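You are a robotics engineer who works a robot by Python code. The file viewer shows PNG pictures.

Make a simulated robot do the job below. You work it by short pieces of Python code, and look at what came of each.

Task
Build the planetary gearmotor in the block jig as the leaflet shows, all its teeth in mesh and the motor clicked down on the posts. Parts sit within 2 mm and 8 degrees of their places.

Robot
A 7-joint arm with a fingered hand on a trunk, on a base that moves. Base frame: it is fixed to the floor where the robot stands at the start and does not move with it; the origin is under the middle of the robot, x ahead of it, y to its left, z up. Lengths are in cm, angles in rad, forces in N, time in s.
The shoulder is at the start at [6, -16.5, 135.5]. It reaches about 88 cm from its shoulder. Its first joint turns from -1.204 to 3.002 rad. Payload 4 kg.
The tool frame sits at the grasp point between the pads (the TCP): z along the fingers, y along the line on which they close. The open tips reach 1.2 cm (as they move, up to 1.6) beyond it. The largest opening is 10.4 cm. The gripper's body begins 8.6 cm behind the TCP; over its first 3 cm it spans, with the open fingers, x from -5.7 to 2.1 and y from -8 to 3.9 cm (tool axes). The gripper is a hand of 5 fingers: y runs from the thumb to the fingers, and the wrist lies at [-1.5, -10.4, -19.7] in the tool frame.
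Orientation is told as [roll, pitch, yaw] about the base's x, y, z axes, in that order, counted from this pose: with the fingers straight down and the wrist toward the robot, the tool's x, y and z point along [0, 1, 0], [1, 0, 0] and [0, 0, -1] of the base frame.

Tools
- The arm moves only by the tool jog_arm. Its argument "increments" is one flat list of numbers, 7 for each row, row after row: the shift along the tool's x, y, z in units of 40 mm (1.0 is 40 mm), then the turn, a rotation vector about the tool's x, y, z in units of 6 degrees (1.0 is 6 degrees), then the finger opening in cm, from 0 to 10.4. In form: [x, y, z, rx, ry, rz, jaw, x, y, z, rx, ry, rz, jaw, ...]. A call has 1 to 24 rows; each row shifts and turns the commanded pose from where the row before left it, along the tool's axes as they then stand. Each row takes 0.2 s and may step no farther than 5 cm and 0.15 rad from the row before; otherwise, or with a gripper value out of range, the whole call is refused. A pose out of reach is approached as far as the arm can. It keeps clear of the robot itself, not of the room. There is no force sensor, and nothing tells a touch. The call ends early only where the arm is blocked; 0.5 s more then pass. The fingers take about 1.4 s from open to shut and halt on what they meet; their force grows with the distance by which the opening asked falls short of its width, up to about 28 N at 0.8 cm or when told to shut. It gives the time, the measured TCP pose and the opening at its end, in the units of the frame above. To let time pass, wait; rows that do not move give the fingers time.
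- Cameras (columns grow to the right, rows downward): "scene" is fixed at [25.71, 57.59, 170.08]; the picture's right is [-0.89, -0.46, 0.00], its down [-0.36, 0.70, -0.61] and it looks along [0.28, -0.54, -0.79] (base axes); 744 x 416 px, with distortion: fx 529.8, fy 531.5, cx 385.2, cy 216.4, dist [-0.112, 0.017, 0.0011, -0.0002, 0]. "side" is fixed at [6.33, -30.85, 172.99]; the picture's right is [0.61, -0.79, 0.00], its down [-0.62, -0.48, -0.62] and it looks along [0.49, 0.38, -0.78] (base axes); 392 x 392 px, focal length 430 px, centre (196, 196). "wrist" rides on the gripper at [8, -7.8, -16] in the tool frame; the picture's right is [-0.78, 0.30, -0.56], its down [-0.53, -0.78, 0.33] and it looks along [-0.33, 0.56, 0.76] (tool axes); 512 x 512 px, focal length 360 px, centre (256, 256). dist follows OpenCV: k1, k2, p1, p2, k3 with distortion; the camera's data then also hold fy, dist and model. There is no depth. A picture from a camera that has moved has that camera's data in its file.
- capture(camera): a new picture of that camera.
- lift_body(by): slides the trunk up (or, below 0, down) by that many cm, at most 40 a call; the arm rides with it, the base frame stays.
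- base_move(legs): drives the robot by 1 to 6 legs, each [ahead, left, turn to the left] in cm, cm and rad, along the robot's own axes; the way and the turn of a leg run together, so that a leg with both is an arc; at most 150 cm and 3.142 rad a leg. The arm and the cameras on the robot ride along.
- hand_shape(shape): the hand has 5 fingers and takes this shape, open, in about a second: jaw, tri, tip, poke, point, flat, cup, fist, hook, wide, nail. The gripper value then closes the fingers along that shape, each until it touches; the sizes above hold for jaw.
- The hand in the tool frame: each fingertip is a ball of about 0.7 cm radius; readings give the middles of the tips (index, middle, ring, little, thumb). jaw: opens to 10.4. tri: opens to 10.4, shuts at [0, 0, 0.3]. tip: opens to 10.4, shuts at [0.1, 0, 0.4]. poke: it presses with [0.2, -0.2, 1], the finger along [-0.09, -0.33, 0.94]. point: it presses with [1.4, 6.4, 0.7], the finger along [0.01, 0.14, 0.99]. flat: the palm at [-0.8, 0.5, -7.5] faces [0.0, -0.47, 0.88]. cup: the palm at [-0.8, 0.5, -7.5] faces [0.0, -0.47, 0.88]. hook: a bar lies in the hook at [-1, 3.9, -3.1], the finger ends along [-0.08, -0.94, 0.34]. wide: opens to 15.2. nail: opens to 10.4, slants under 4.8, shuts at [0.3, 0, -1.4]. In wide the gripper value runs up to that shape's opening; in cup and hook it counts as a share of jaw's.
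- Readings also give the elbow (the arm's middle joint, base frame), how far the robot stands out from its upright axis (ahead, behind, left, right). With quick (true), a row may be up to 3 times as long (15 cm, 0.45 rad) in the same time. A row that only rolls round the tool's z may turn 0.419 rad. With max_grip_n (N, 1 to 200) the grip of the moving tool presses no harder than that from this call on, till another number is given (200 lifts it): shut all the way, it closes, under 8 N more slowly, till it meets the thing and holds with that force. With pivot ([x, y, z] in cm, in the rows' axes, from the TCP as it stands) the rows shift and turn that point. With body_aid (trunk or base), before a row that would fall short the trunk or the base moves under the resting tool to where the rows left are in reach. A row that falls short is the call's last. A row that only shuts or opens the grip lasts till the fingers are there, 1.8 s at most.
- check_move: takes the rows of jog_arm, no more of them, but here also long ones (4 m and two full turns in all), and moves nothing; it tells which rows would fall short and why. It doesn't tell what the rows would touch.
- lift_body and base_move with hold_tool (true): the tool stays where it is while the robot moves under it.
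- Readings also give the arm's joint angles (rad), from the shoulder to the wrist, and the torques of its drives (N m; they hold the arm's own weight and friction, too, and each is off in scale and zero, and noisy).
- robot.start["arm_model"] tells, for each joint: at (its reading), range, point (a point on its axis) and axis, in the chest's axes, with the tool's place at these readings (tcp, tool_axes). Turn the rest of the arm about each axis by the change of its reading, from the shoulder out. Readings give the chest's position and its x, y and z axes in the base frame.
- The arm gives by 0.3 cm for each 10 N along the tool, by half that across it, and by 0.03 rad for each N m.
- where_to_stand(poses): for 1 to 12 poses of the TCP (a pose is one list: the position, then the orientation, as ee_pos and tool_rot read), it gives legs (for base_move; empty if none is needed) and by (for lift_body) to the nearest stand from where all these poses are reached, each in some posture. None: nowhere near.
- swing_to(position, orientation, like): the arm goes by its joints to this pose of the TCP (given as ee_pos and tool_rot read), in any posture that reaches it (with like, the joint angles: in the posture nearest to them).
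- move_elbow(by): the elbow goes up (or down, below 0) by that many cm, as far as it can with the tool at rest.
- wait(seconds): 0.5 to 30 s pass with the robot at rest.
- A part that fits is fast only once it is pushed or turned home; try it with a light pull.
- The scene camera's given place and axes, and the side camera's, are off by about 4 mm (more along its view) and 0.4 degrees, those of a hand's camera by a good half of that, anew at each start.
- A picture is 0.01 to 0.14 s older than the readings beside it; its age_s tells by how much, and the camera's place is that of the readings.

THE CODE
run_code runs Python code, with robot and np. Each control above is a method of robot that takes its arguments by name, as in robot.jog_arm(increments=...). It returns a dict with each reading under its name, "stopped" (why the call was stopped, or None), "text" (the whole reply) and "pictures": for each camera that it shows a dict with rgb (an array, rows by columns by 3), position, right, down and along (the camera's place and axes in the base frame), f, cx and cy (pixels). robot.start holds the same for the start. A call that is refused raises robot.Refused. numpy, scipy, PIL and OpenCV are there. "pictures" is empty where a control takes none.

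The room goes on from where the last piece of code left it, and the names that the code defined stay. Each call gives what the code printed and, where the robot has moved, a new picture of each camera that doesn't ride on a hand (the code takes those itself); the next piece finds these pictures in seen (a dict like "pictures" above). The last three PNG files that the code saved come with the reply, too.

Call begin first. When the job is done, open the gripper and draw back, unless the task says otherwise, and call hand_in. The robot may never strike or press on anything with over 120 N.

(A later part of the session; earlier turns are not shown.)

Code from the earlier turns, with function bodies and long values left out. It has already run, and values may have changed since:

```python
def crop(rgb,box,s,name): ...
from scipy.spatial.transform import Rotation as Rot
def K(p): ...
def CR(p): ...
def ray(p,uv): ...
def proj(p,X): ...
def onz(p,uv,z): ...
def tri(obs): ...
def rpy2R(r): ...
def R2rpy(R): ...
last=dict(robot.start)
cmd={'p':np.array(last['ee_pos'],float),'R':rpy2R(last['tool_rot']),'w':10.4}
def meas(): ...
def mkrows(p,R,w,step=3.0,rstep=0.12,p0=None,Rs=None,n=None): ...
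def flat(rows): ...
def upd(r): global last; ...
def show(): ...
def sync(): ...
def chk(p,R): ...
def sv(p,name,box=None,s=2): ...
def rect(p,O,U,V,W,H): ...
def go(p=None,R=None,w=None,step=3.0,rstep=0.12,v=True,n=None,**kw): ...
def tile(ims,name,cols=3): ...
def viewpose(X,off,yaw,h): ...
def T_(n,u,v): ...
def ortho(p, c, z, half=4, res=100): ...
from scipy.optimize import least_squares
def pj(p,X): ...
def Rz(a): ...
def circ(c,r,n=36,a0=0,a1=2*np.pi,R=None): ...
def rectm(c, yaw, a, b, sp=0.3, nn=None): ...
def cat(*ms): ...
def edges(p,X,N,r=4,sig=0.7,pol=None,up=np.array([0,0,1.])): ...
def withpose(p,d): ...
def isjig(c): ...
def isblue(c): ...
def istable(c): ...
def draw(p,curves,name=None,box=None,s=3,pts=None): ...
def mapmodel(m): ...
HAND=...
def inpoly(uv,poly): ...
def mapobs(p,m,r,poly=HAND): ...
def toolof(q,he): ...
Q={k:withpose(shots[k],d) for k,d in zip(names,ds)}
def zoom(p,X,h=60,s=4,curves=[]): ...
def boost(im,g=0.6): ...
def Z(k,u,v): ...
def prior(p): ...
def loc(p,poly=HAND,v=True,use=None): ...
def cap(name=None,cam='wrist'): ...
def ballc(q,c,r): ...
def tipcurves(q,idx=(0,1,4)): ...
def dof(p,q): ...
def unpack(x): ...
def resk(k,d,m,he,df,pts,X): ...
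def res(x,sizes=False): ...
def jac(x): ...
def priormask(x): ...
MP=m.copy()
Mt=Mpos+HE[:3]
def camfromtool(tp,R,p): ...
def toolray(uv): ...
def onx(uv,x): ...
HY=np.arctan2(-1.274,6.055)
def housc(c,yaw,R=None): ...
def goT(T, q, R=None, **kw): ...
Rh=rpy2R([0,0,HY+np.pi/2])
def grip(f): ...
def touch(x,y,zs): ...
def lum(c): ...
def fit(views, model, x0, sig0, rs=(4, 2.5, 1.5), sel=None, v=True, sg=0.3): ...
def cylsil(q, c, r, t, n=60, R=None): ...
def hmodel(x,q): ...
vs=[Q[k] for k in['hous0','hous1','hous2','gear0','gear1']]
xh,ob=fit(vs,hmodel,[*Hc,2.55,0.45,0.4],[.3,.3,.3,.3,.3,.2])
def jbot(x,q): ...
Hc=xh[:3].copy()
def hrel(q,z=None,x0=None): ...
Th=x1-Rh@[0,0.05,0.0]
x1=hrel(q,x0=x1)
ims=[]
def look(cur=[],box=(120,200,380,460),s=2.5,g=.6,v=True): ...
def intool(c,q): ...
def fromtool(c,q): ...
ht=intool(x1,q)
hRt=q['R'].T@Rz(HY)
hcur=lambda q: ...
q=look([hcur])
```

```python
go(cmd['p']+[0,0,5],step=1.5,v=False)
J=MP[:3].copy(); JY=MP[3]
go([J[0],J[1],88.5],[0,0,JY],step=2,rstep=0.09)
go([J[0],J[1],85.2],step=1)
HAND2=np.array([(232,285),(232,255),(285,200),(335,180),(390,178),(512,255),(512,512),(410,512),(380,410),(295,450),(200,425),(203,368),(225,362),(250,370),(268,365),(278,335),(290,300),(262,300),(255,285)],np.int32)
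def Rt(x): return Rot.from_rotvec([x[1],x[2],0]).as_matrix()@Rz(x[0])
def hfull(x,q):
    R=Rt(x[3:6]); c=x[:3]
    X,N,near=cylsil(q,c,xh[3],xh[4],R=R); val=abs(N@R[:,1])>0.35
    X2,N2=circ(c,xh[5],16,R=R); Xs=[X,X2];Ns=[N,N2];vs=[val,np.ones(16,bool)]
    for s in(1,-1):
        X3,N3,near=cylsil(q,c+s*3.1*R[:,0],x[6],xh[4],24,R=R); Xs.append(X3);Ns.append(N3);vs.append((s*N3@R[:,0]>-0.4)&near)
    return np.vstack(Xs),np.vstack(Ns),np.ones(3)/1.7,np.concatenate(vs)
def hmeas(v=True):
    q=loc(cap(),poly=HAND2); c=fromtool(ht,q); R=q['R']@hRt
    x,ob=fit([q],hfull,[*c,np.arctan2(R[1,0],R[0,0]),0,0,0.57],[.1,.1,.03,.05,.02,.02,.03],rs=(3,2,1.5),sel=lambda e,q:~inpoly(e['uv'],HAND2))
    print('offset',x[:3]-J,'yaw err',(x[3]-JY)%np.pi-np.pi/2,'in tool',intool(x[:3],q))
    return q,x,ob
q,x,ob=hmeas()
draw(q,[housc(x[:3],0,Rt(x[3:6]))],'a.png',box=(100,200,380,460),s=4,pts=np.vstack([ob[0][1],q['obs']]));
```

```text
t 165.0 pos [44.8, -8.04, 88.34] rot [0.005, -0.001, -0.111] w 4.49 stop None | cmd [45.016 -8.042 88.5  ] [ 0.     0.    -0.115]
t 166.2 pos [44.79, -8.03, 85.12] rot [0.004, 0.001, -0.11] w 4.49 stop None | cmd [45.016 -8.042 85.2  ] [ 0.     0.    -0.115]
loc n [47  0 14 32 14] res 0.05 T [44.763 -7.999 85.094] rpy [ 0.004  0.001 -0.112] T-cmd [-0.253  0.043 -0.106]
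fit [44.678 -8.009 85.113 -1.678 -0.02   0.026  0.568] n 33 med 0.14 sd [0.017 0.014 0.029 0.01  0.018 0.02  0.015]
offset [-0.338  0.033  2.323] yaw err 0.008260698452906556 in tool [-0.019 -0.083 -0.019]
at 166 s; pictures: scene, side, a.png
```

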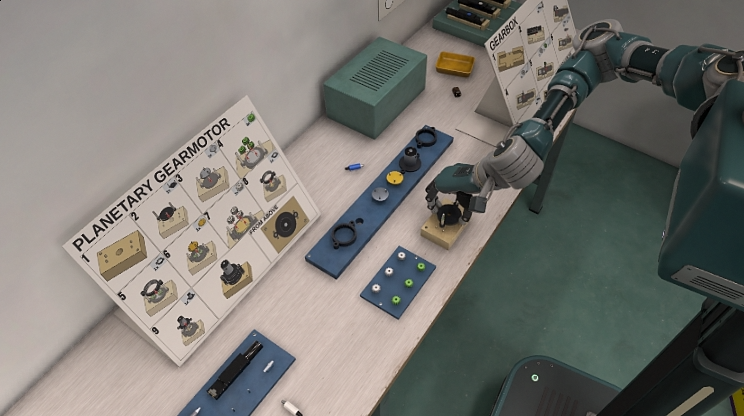

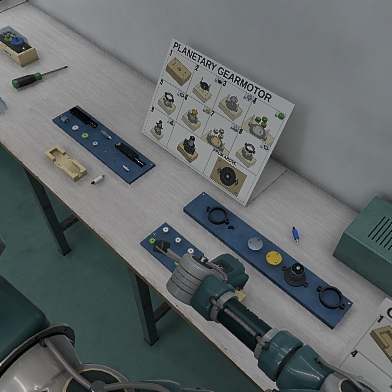

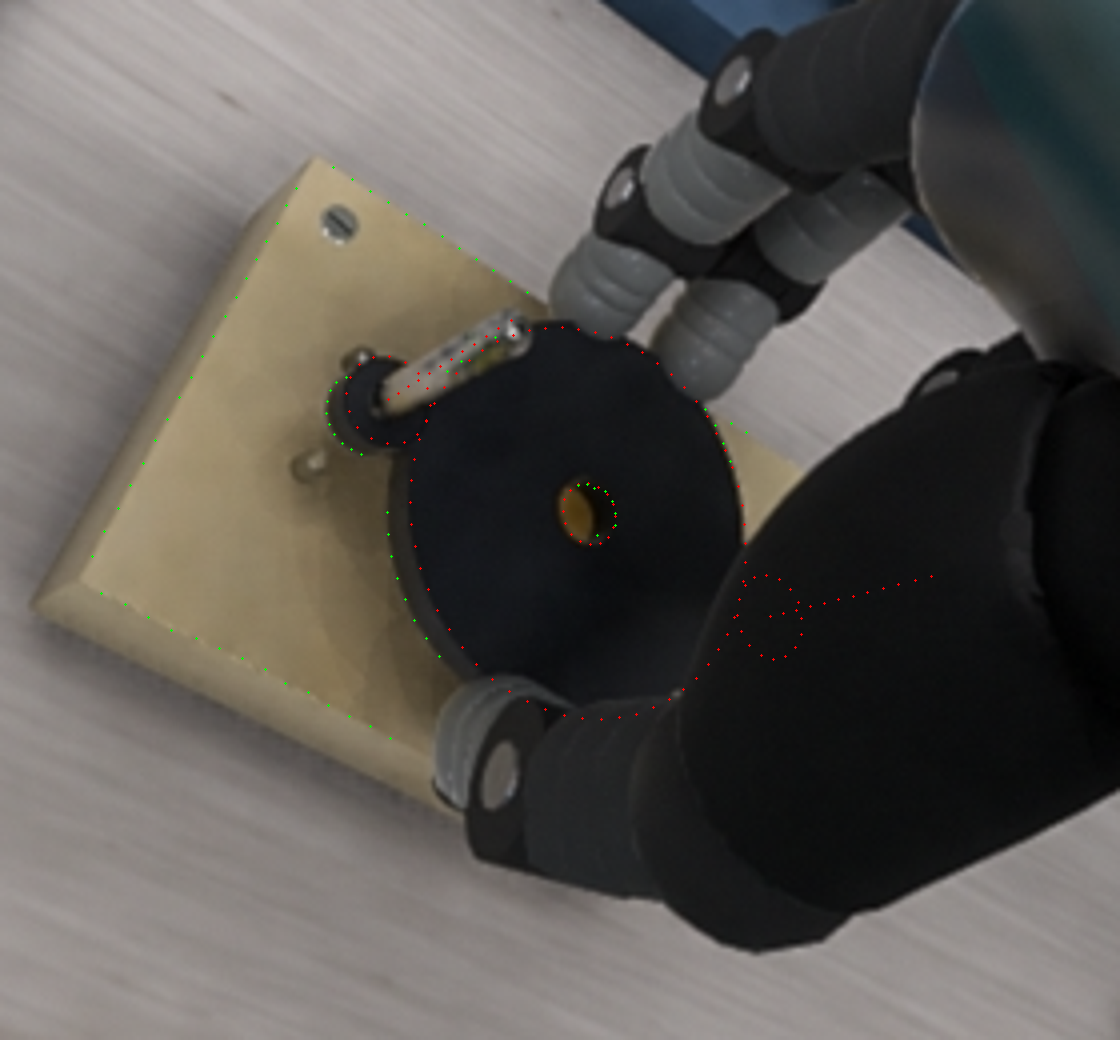

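```python
def hmeas(v=True):
    q=loc(cap(),poly=HAND2,v=False); c=fromtool(ht,q); R=q['R']@hRt
    x,ob=fit([q],hfull,[*c,np.arctan2(R[1,0],R[0,0]),0,0,0.57],[.1,.1,.02,.05,.004,.004,.02],rs=(3,2,1.5),sel=lambda e,q:~inpoly(e['uv'],HAND2),v=False)
    print('offset',x[:3]-J,'yaw err %.3f'%((x[3]-JY)%np.pi-np.pi/2),'in tool',intool(x[:3],q),'T-cmd',q['T']-q['cp'],R2rpy(q['R']),len(ob[0][0]))
    return q,x,ob
def yawby(a): return Rz(a)@cmd['R']
q,x,ob=hmeas(); ht=intool(x[:3],q); hRt=q['R'].T@Rz(x[3])
for it in range(6):
    e=J+[0,0,1.65]-x[:3]; ye=(x[3]-JY)%np.pi-np.pi/2
    if it and np.linalg.norm(e[:2])<0.03 and abs(ye)<0.01: break
    go(cmd['p']+e*(1 if it==0 else 0.7),yawby(-ye),v=False,step=0.5); q,x,ob=hmeas()
draw(q,[housc(x[:3],0,Rt(x[3:6]))],'a.png',box=(100,200,380,460),s=4,pts=np.vstack([ob[0][1],q['obs']]));
```

```text
offset [-0.34   0.031  2.312] yaw err 0.017 in tool [-0.021 -0.088 -0.013] T-cmd [-0.251  0.042 -0.111] [ 0.004  0.001 -0.112] 33
offset [0.079 0.015 1.603] yaw err -0.013 in tool [ 0.046 -0.079 -0.013] T-cmd [-0.188 -0.009 -0.159] [-0.002 -0.    -0.13 ] 31
offset [ 0.065 -0.038  1.642] yaw err 0.033 in tool [ 0.039 -0.055 -0.016] T-cmd [-0.17  -0.041 -0.156] [-0.001  0.    -0.122] 35
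offset [-0.023 -0.045  1.664] yaw err 0.008 in tool [ 0.031 -0.056 -0.019] T-cmd [-0.212 -0.069 -0.142] [-0.001  0.003 -0.151] 34
offset [-0.014  0.072  1.718] yaw err 0.001 in tool [ 0.032 -0.054 -0.018] T-cmd [-0.221  0.016 -0.077] [ 0.001  0.004 -0.159] 35
offset [-0.031  0.022  1.616] yaw err 0.002 in tool [ 0.036 -0.051 -0.016] T-cmd [-0.251  0.012 -0.13 ] [ 0.001  0.003 -0.16 ] 34
offset [0.023 0.018 1.672] yaw err -0.006 in tool [ 0.035 -0.051 -0.012] T-cmd [-0.219  0.025 -0.094] [ 0.001  0.003 -0.16 ] 33
at 170 s; pictures: scene, side, a.png
```

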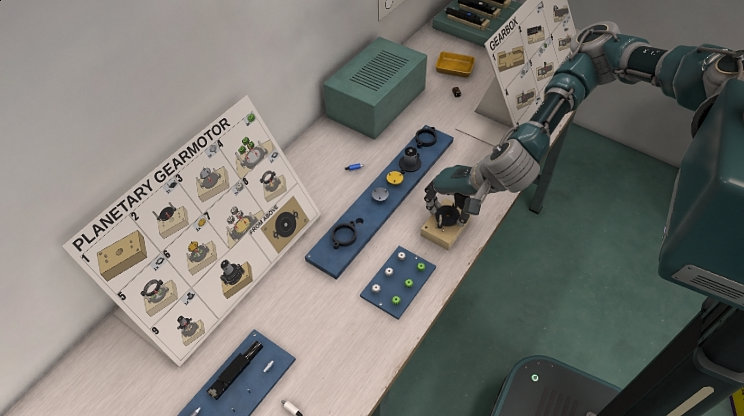

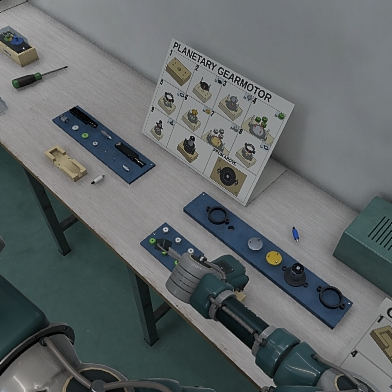

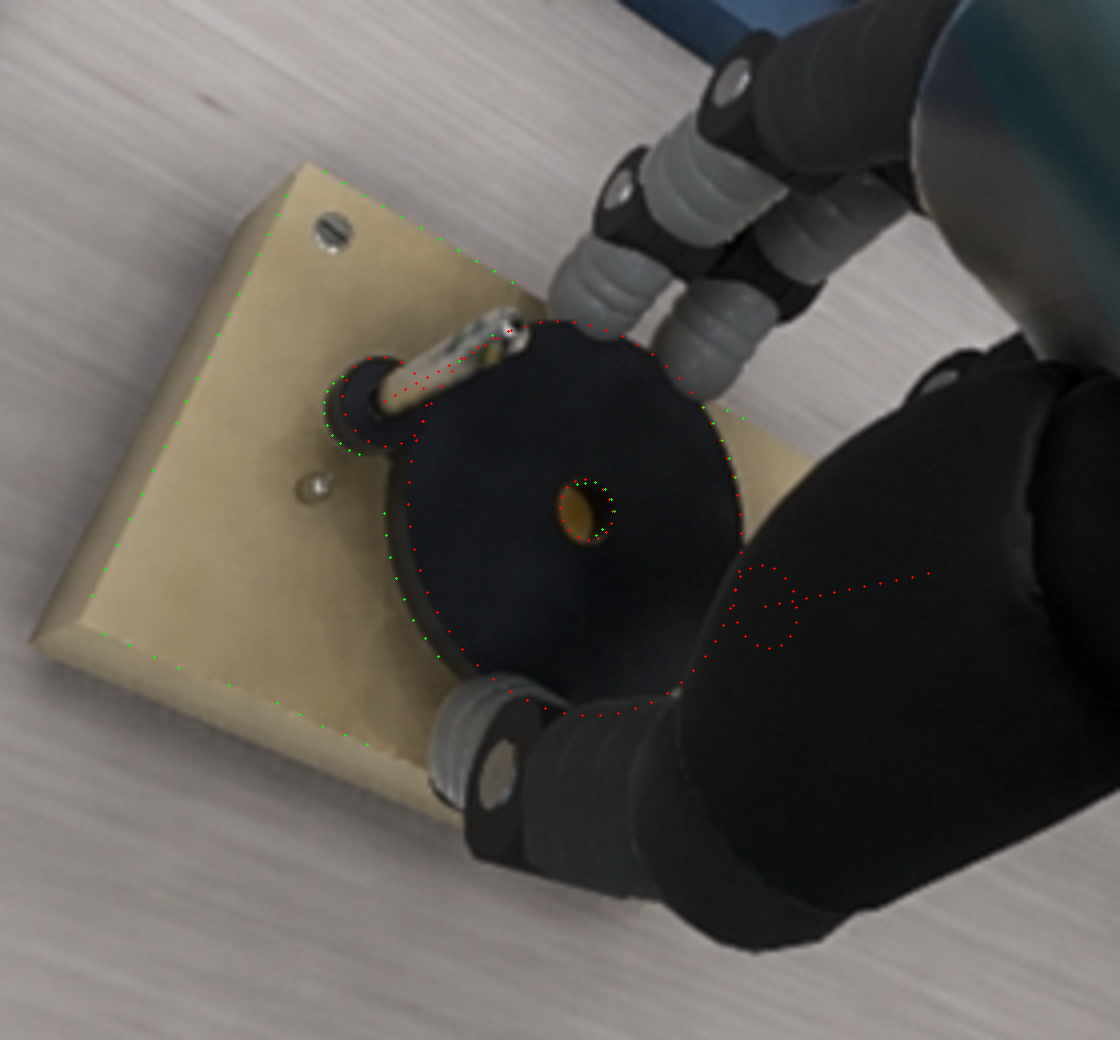

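```python
for zt in (1.45,1.28,1.14,1.04):
    e=J+[0,0,zt]-x[:3]; e[:2]*=0.4
    go(cmd['p']+e,v=False); q,x,ob=hmeas()
    if (q['T']-q['cp'])[2]>0.03: print('resistance'); break
draw(q,[housc(x[:3],0,Rt(x[3:6]))],'a.png',box=(100,200,380,460),s=4,pts=np.vstack([ob[0][1],q['obs']]));
```

```text
offset [ 0.054 -0.011  1.513] yaw err -0.015 in tool [ 0.014 -0.061 -0.014] T-cmd [-0.166  0.022 -0.033] [ 0.001  0.004 -0.16 ] 32
offset [ 0.1   -0.037  1.464] yaw err -0.018 in tool [-0.015 -0.051 -0.021] T-cmd [-0.104  0.021  0.144] [ 0.001  0.003 -0.16 ] 31
resistance
at 170 s; pictures: scene, side, a.png
```

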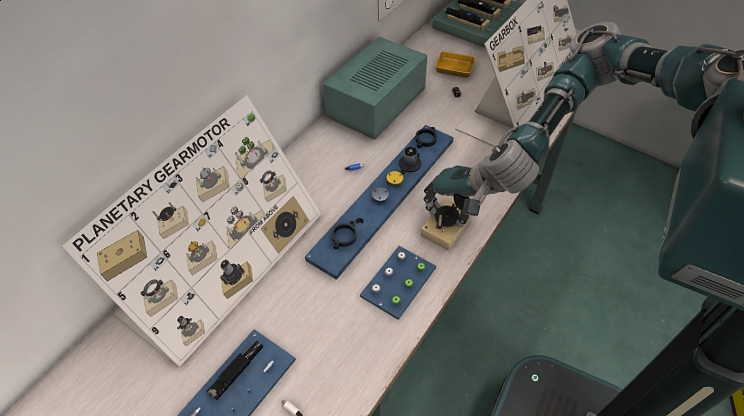

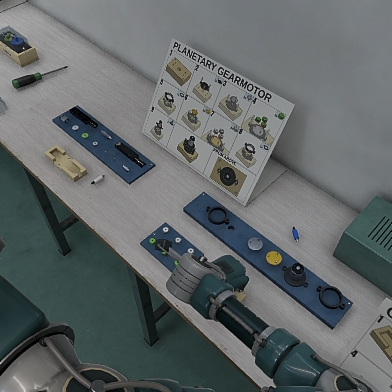

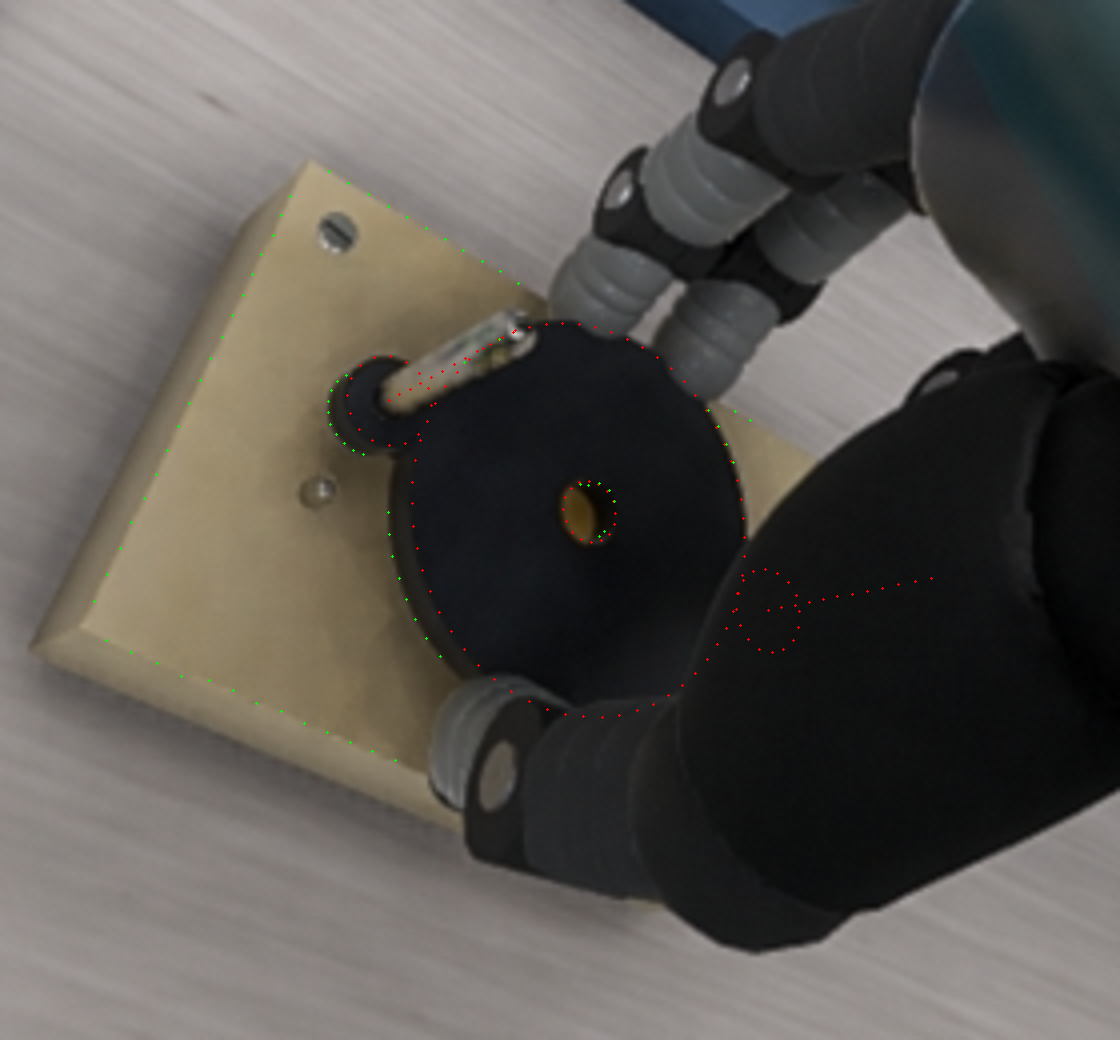

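```python
go(cmd['p']+[0,0,0.4],v=False); q,x,ob=hmeas()
for att in range(4):
    for it in range(5):
        e=J+[0,0,1.58]-x[:3]; ye=(x[3]-JY)%np.pi-np.pi/2
        if np.linalg.norm(e[:2])<0.03 and abs(e[2])<0.07 and abs(ye)<0.015: break
        go(cmd['p']+e*0.8,yawby(-ye*0.7),v=False); q,x,ob=hmeas()
    go(cmd['p']+[-0.02,0,-0.25],v=False); print('down'); q,x,ob=hmeas()
    if x[2]-J[2]<1.42: print('in'); break
    go(cmd['p']+[0.02,0,0.25],v=False); q,x,ob=hmeas()
draw(q,[housc(x[:3],0,Rt(x[3:6]))],'a.png',box=(100,200,380,460),s=4,pts=np.vstack([ob[0][1],q['obs']]));
```

```text
offset [ 0.132 -0.008  1.62 ] yaw err -0.007 in tool [ 0.032 -0.056 -0.017] T-cmd [-0.074  0.004 -0.096] [ 0.001  0.005 -0.16 ] 34
offset [-0.05   0.014  1.69 ] yaw err -0.011 in tool [ 0.024 -0.064 -0.016] T-cmd [-0.141  0.026  0.007] [ 0.001  0.004 -0.16 ] 33
offset [-0.02  -0.025  1.521] yaw err -0.002 in tool [ 0.03  -0.062 -0.021] T-cmd [-0.154 -0.008 -0.078] [-0.003  0.002 -0.155] 33
offset [-0.064 -0.057  1.584] yaw err 0.003 in tool [ 0.033 -0.063 -0.027] T-cmd [-0.214 -0.063 -0.068] [-0.005  0.    -0.151] 34
offset [-0.06   0.006  1.617] yaw err -0.003 in tool [ 0.024 -0.067 -0.02 ] T-cmd [-0.256 -0.036 -0.025] [-0.005  0.    -0.151] 33
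offset [-0.002 -0.007  1.55 ] yaw err 0.001 in tool [ 0.031 -0.063 -0.024] T-cmd [-0.25  -0.051 -0.066] [-0.005 -0.    -0.151] 34
down
offset [0.014 0.028 1.431] yaw err -0.005 in tool [ 0.02  -0.056 -0.011] T-cmd [-0.22  -0.004  0.077] [-0.005 -0.    -0.151] 32
offset [0.001 0.016 1.508] yaw err -0.003 in tool [ 0.022 -0.079 -0.013] T-cmd [-0.231 -0.022 -0.097] [-0.005  0.002 -0.151] 33
offset [0.099 0.032 1.667] yaw err -0.003 in tool [ 0.035 -0.062 -0.018] T-cmd [-0.151 -0.003 -0.001] [-0.004 -0.    -0.151] 33
offset [ 0.041 -0.063  1.562] yaw err 0.005 in tool [-0.003 -0.057 -0.017] T-cmd [-0.129 -0.034 -0.036] [-0.006  0.001 -0.152] 30
offset [-0.041 -0.027  1.603] yaw err 0.019 in tool [-0.012 -0.037 -0.009] T-cmd [-0.196 -0.036 -0.002] [-0.005  0.001 -0.151] 36
offset [-0.029  0.084  1.509] yaw err 0.004 in tool [ 0.004 -0.036 -0.008] T-cmd [-0.22   0.037 -0.076] [-0.003  0.001 -0.16 ] 33
offset [ 0.075 -0.032  1.529] yaw err -0.013 in tool [-0.006 -0.05  -0.007] T-cmd [-0.124 -0.005 -0.112] [-0.003  0.002 -0.169] 32
down
offset [-0.018  0.07   1.366] yaw err -0.031 in tool [ 0.048 -0.053 -0.006] T-cmd [-0.204  0.045 -0.025] [-0.003  0.002 -0.169] 34
in
at 178 s; pictures: scene, side, a.png
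```

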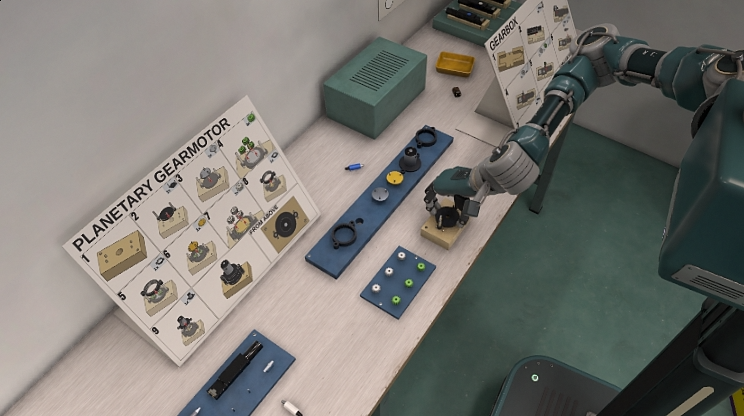

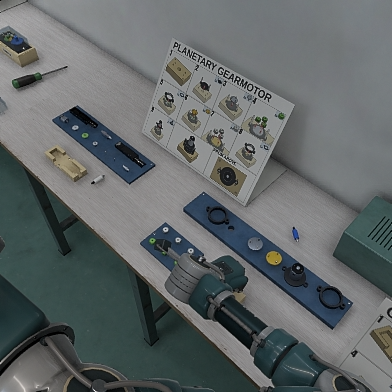

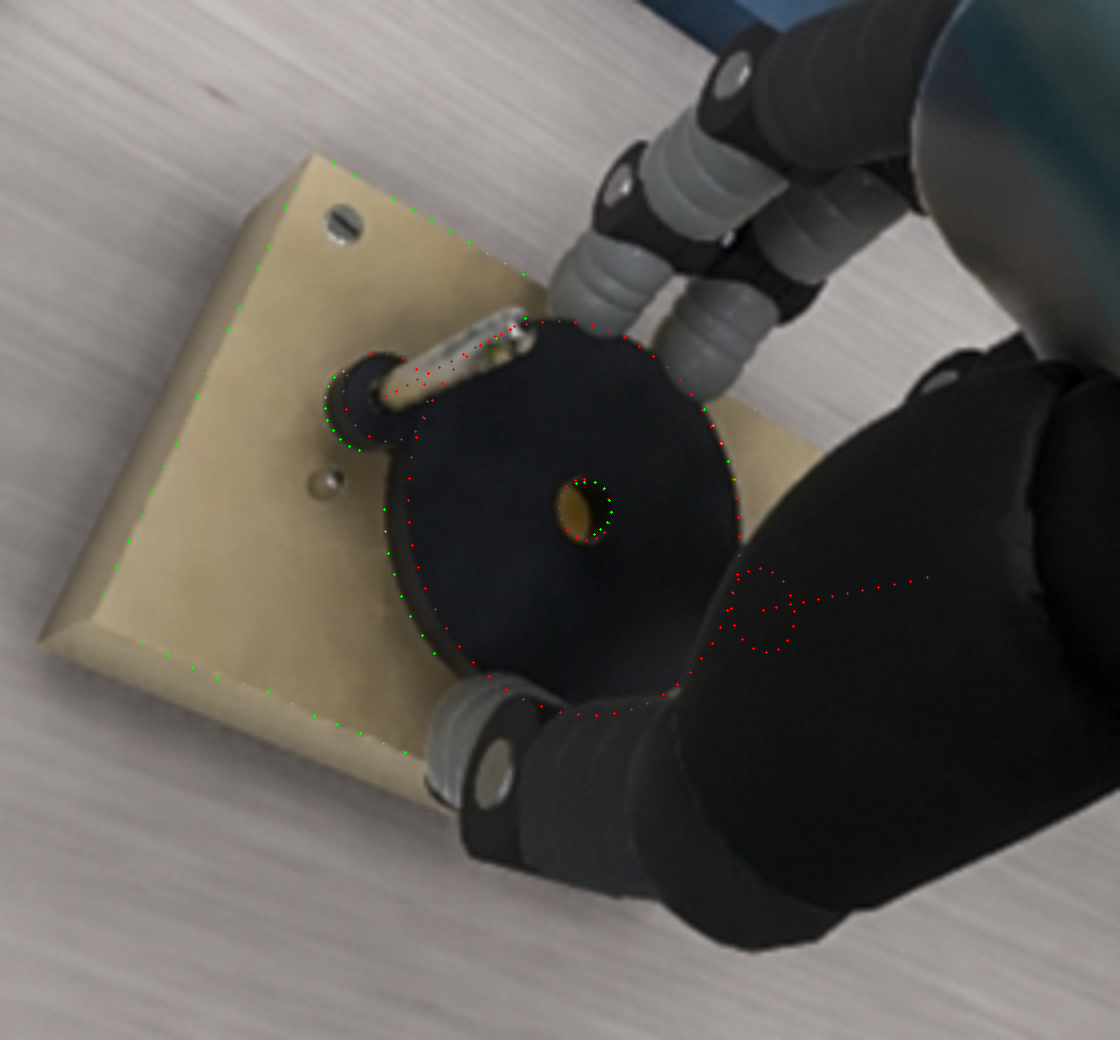

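```python
for zt in (1.27,1.15,1.04):
    e=J+[0,0,zt]-x[:3]; e[:2]*=0.4; ye=(x[3]-JY)%np.pi-np.pi/2
    go(cmd['p']+e,yawby(-ye*0.6),v=False); q,x,ob=hmeas()
    if (q['T']-q['cp'])[2]>0.08: print('resistance'); break
print(last['joint torques'],last['fingertips'])
draw(q,[housc(x[:3],0,Rt(x[3:6]))],'a.png',box=(100,200,380,460),s=4,pts=np.vstack([ob[0][1],q['obs']]));
```

```text
offset [ 0.032 -0.011  1.195] yaw err -0.006 in tool [ 0.051 -0.049 -0.006] T-cmd [-0.163 -0.01  -0.099] [ 0.001  0.    -0.146] 34
offset [ 0.025 -0.001  1.199] yaw err -0.010 in tool [ 0.044 -0.056 -0.007] T-cmd [-0.15   0.001 -0.051] [ 0.002  0.    -0.146] 33
offset [-0.043 -0.053  1.084] yaw err 0.012 in tool [-0.015 -0.06  -0.009] T-cmd [-0.195  0.006 -0.009] [ 0.003  0.001 -0.137] 31
[12.0, 2.42, 5.52, 3.12, -0.82, -0.23, 0.02] [[0.97, 2.84, 0.36], [-0.91, 2.85, 0.38], [-2.52, -0.52, -6.51], [-3.72, -0.54, -6.94], [-0.01, -3.19, 0.31]]
at 179 s; pictures: scene, side, a.png
```

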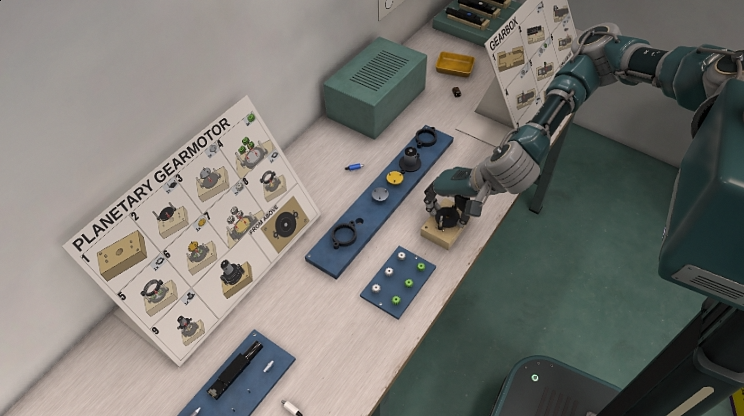

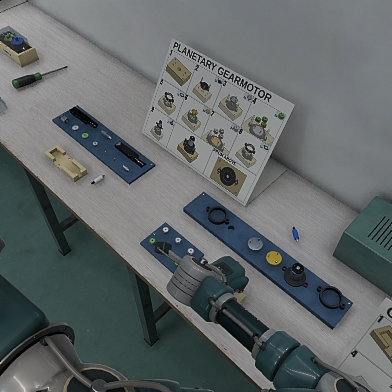

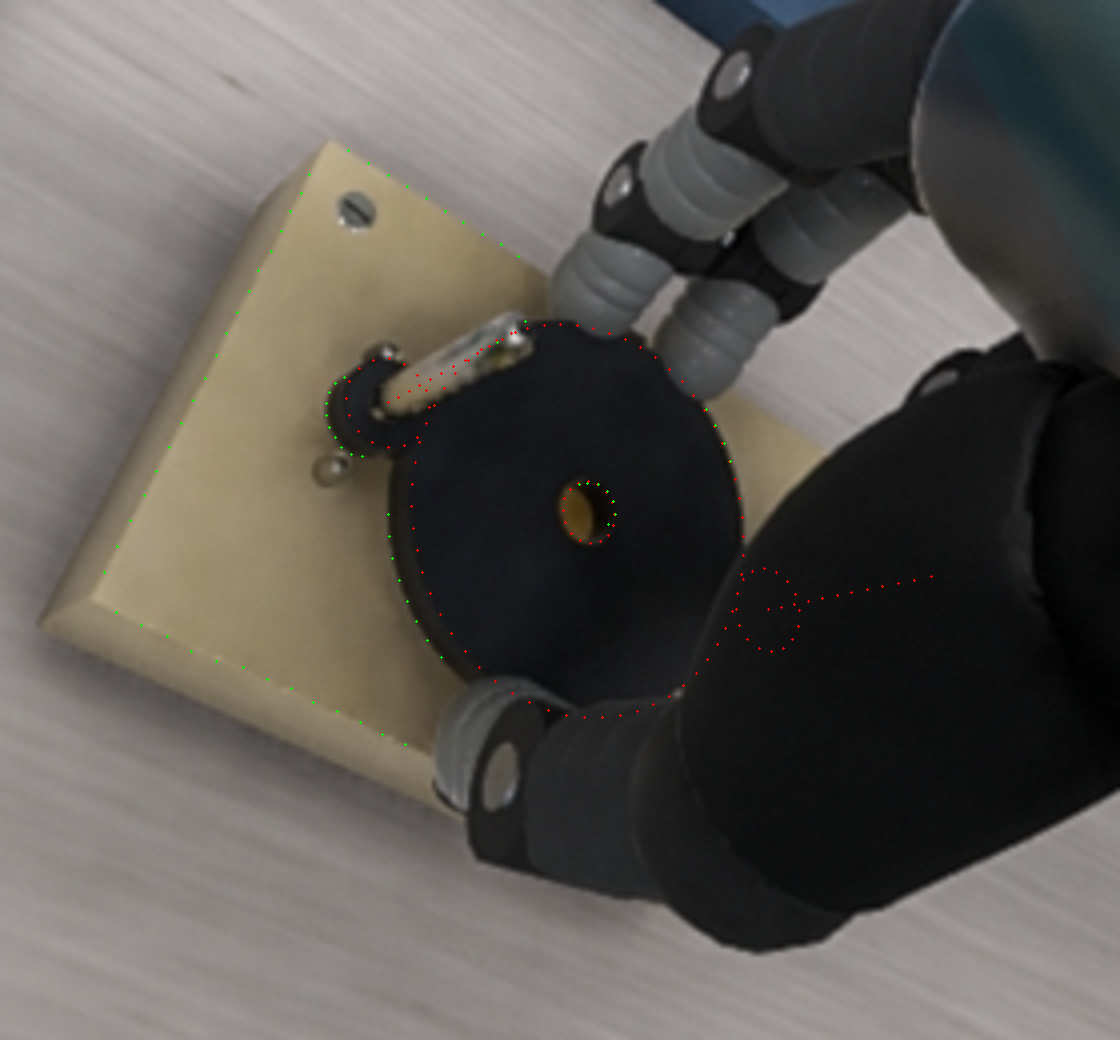

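```python
go(cmd['p']+[0.01,0.02,-0.05],v=False)
ims=[]
seat=lambda q: housc(J+[0,0,0.59],JY+np.pi/2)
for w in (5.0,6.2):
    go(w=w,v=False); q=look([seat])
go(cmd['p']+[0,0,4.5],step=1,v=False)
for i,(off,yaw) in enumerate([((3,-1),0),((3,-1),-0.8)]):
    p,R=viewpose(J,off,yaw,6); go(p,R,v=False); q=Q['hs%d'%i]=look([seat],box=(30,200,290,460))
tile(ims,'a.png',2)
xs,ob=fit([Q['hs0'],Q['hs1']],hfull,[*(J+[0,0,0.59]),JY+np.pi/2,0,0,0.57],[.1,.1,.3,.05,.03,.03,.02],sel=lambda e,q:~inpoly(e['uv'],HAND)); print(xs[:3]-J,xs[3]-JY-np.pi/2)
```

```text
loc n [44  0 12 35 14] res 0.04 T [45.016 -8.131 83.841] rpy [ 0.002  0.002 -0.139] T-cmd [-0.224 -0.055  0.017]
loc n [46  0 12 34 14] res 0.05 T [45.042 -8.12  83.755] rpy [ 0.002  0.001 -0.138] T-cmd [-0.197 -0.045 -0.068]
loc n [91  0  9 37 14] res 0.07 T [ 45.814 -11.068  88.688] rpy [-0.001  0.003  0.004] T-cmd [-0.202 -0.026 -0.101]
loc n [100   0   0  49   0] res 0.07 T [ 43.397 -10.867  88.694] rpy [ 0.004 -0.005 -0.803] T-cmd [-0.163 -0.017 -0.096]
fit [45.025 -8.058 83.412  1.465 -0.01  -0.003  0.559] n 130 med 0.08 sd [0.005 0.006 0.014 0.003 0.007 0.008 0.005]
[ 0.009 -0.016  0.623] 0.009939184085770547
at 185 s; pictures: scene, side, a.png
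```

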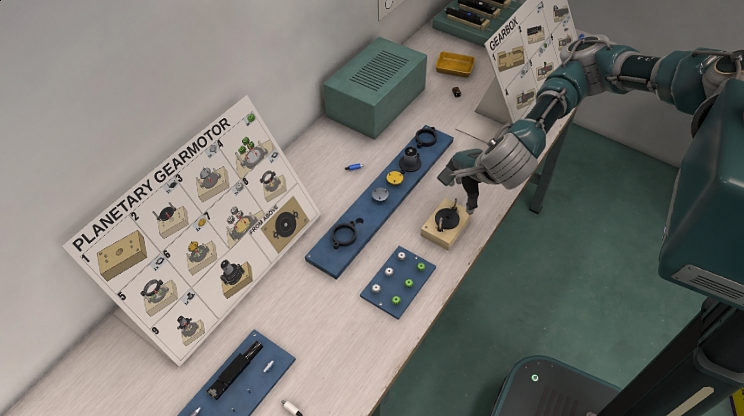

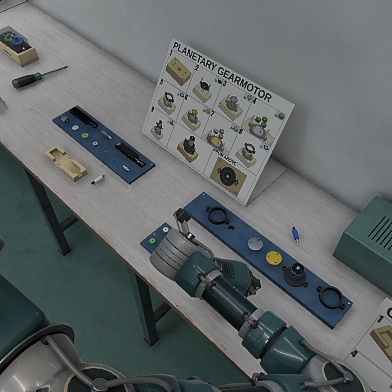

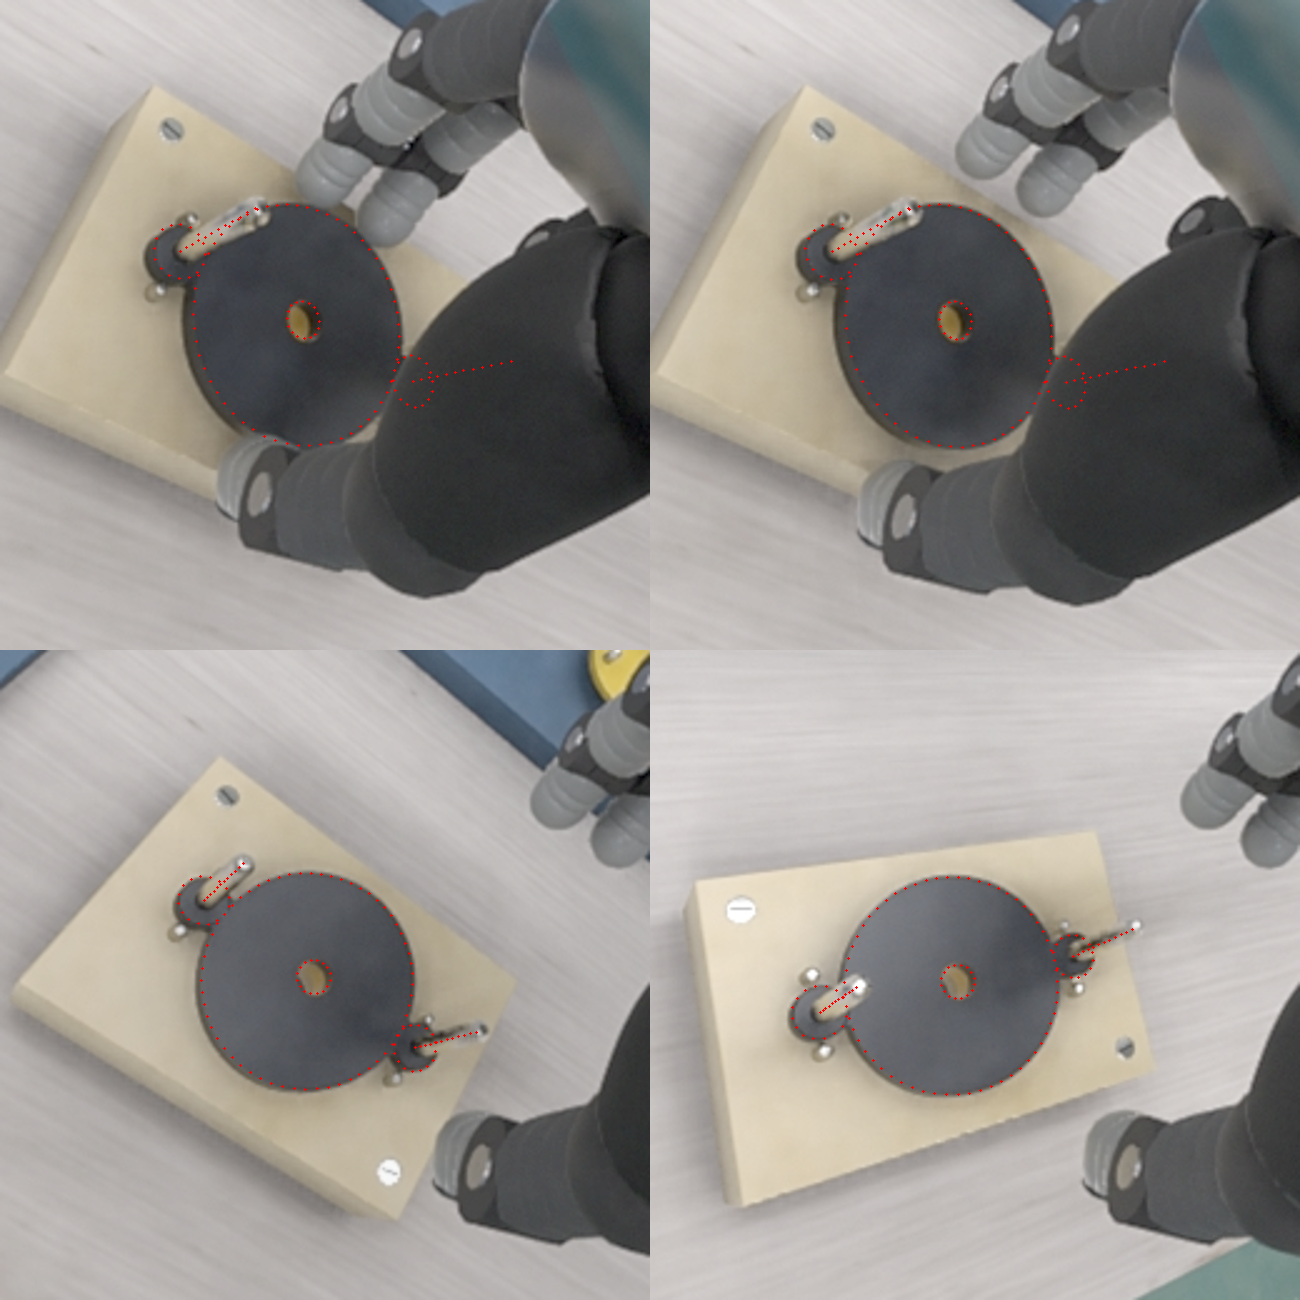

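```python
HS=xs.copy(); C0=np.array([xs[0],xs[1],J[2]+0.6])
go(cmd['p']+[0,0,3],v=False)
ims=[]
Cm=np.array([60.3,-10.2,83.0])
for i,(rpy,off,h) in enumerate([([0,0,0],(4,0),5.5),([0,0,0.8],(4,0),6),([0,0,-0.7],(4,0),6)]):
    R=rpy2R(rpy); pp=Cm-R@np.array([off[0],off[1],h]); pp[2]=max(pp[2],89.0)
    go(pp,R,v=False); Q['cv%d'%i]=q=loc(cap()); ims.append(boost(zoom(q,Cm,100,2.5),.8))
go([52,-12,91],[0,0,-0.3],v=False)
for i,(rpy,pp) in enumerate([([0,-0.45,0.1],[53.5,-16.5,86.0]),([0,-0.7,0.45],[54,-14.5,86.0])]):
    print(chk(pp,rpy))
tile(ims,'a.png')
```

```text
loc n [ 0  0  0 55  0] res 0.04 T [ 60.25  -14.302  89.038] rpy [ 0.001 -0.001  0.003] T-cmd [-0.05  -0.102  0.038]
loc n [ 0  0  0 80 13] res 0.05 T [ 63.045 -13.069  88.889] rpy [ 0.005 -0.     0.802] T-cmd [-0.124 -0.082 -0.111]
loc n [ 1  0  0 30  0] res 0.08 T [ 57.585 -13.202  88.815] rpy [-0.001  0.003 -0.7  ] T-cmd [-0.138  0.057 -0.185]
every row is in reach
fingertips at the last pose, as now bent (base frame): [[56.8, -15.3, 87.2], [57.0, -17.1, 87.2], [50.5, -19.3, 90.6], [50.3, -20.5, 91.1], [49.9, -16.9, 83.9]]
every row is in reach
fingertips at the last pose, as now bent (base frame): [[56.3, -12.4, 88.0], [57.1, -14.0, 88.0], [51.2, -18.6, 89.7], [51.3, -19.8, 90.1], [51.3, -15.8, 83.1]]
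at 194 s; pictures: scene, side, a.png
```

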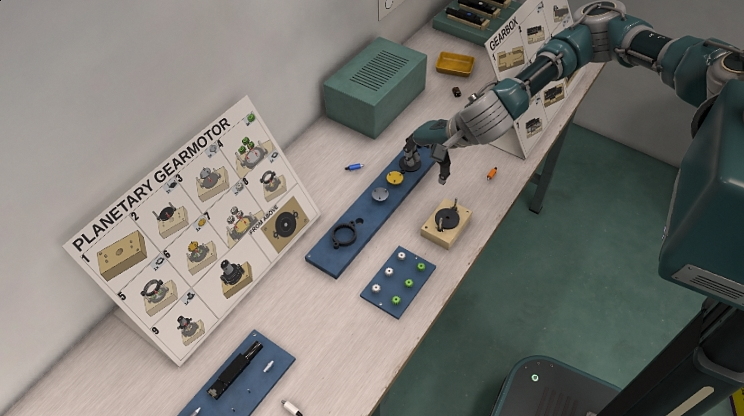

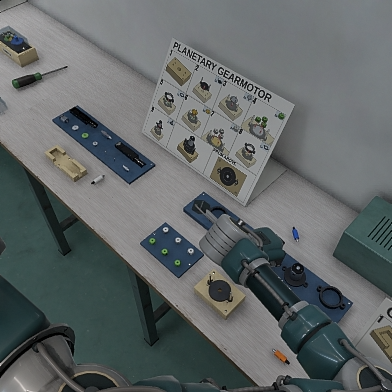

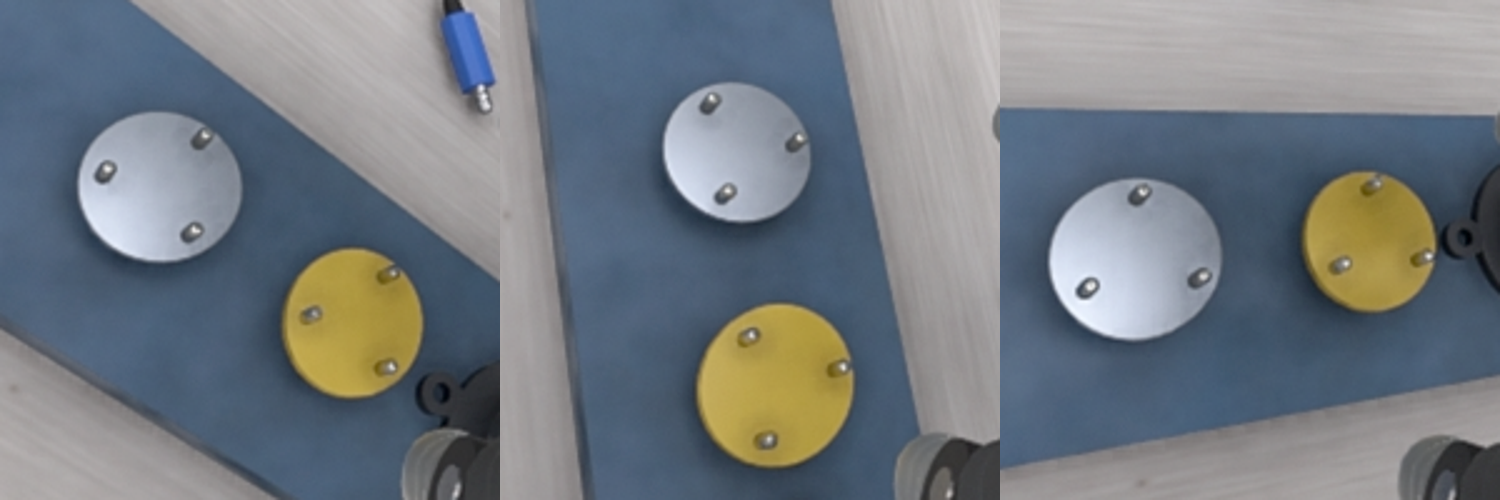

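```python
go([53,-17,92],[0,-0.3,0.1],w=1.0,v=False)
ims=[]
for i,(rpy,pp) in enumerate([([-0.3,-0.6,0.3],[55,-17,88.0]),([-0.55,-0.6,0.75],[61.5,-12.5,89.0])]):
    R=rpy2R(rpy); print('cam',pp+R@Mt,'wrist',pp+R@[-1.5,-10.4,-19.7],chk(pp,rpy))
R=rpy2R([-0.3,-0.6,0.3]); go([55,-17,92],R,v=False); go([55,-17,88],R,step=1.5)
Q['low0']=q=loc(cap()); draw(q,[],'a.png',s=2);
```

```text
cam [38.672 -9.255 94.38 ] wrist [ 35.112 -18.558  98.026] every row is in reach
fingertips at the last pose, as now bent (base frame): [[55.8, -16.0, 88.0], [56.0, -17.7, 88.5], [51.2, -19.0, 92.5], [50.8, -20.0, 93.3], [54.0, -17.3, 87.0]]
cam [42.946 -9.276 92.556] wrist [ 41.81  -18.518  97.636] every row is in reach
fingertips at the last pose, as now bent (base frame): [[61.9, -11.2, 88.9], [62.5, -12.7, 89.7], [57.8, -14.7, 93.5], [57.7, -15.6, 94.4], [60.7, -13.2, 88.0]]
t 197.8 pos [54.98, -17.12, 87.83] rot [-0.302, -0.602, 0.304] w 0.81 stop None | cmd [ 55. -17.  88.] [-0.3 -0.6  0.3]
loc n [11  0  0 35  3] res 0.06 T [ 55.032 -17.076  87.835] rpy [-0.302 -0.604  0.305] T-cmd [ 0.032 -0.076 -0.165]
at 198 s; pictures: scene, side, a.png
```

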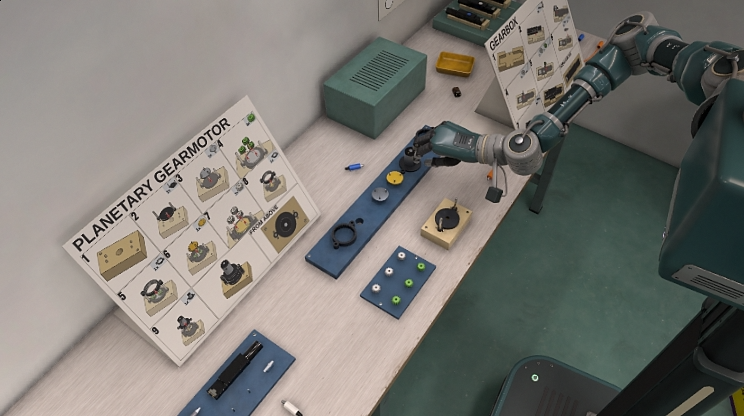

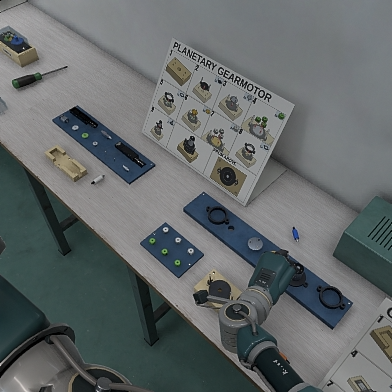

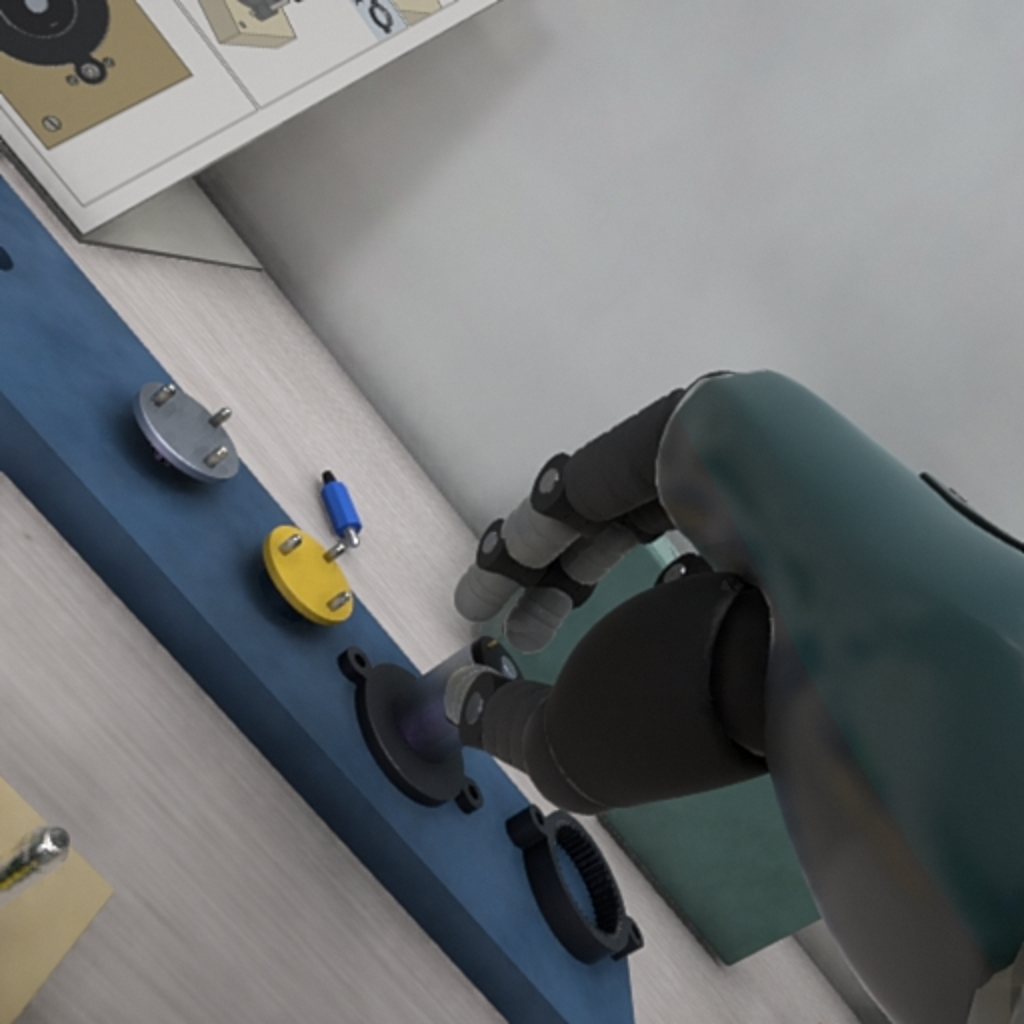

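```python
go([55,-17,92],v=False); go([56,-10,91],[0,0,JY],w=5.0,v=False)
def dmodel(x,q):
    X,N,near=cylsil(q,x[:3],x[3],x[4],48); return X,N,None,np.ones(len(X),bool)
vsG=[Q[k] for k in['cv0','cv1','cv2','carr0','jig2','cal7','low0','cal2','cal0']]
nothand=lambda e,q:~inpoly(e['uv'],HAND)
xg,obg=fit(vsG,dmodel,[60.6,-7.35,83.1,1.8,0.3],[.3,.3,.3,.2,.2],sel=lambda e,q:nothand(e,q)&isblue(e['cout']*1.5),rs=(5,3,1.5))
xy,oby=fit(vsG,dmodel,[60.0,-13.1,83.1,1.8,0.3],[.3,.3,.3,.2,.2],sel=lambda e,q:nothand(e,q)&isblue(e['cout']*1.5),rs=(5,3,1.5))
tile([boost(zoom(Q[k],xx[:3],42,4.5,[dmodel(xx,Q[k])[0]]),.8) for xx in(xg,xy) for k in('cv2','jig2','cal7','low0')],'a.png',4)
tile([boost(ortho(Q[k],xx,xx[2],2.2,85),.8) for xx in(xg,xy) for k in('cv0','cv1','cv2','low0')],'b.png',4)
```

```text
fit [60.673 -7.613 83.136  1.823  0.078] n 390 med 0.11 sd [0.003 0.002 0.007 0.002 0.011]
fit [ 60.02  -13.376  83.131   1.839   0.316] n 251 med 0.11 sd [0.004 0.003 0.009 0.003 0.016]
at 201 s; pictures: scene, side, a.png, b.png
```

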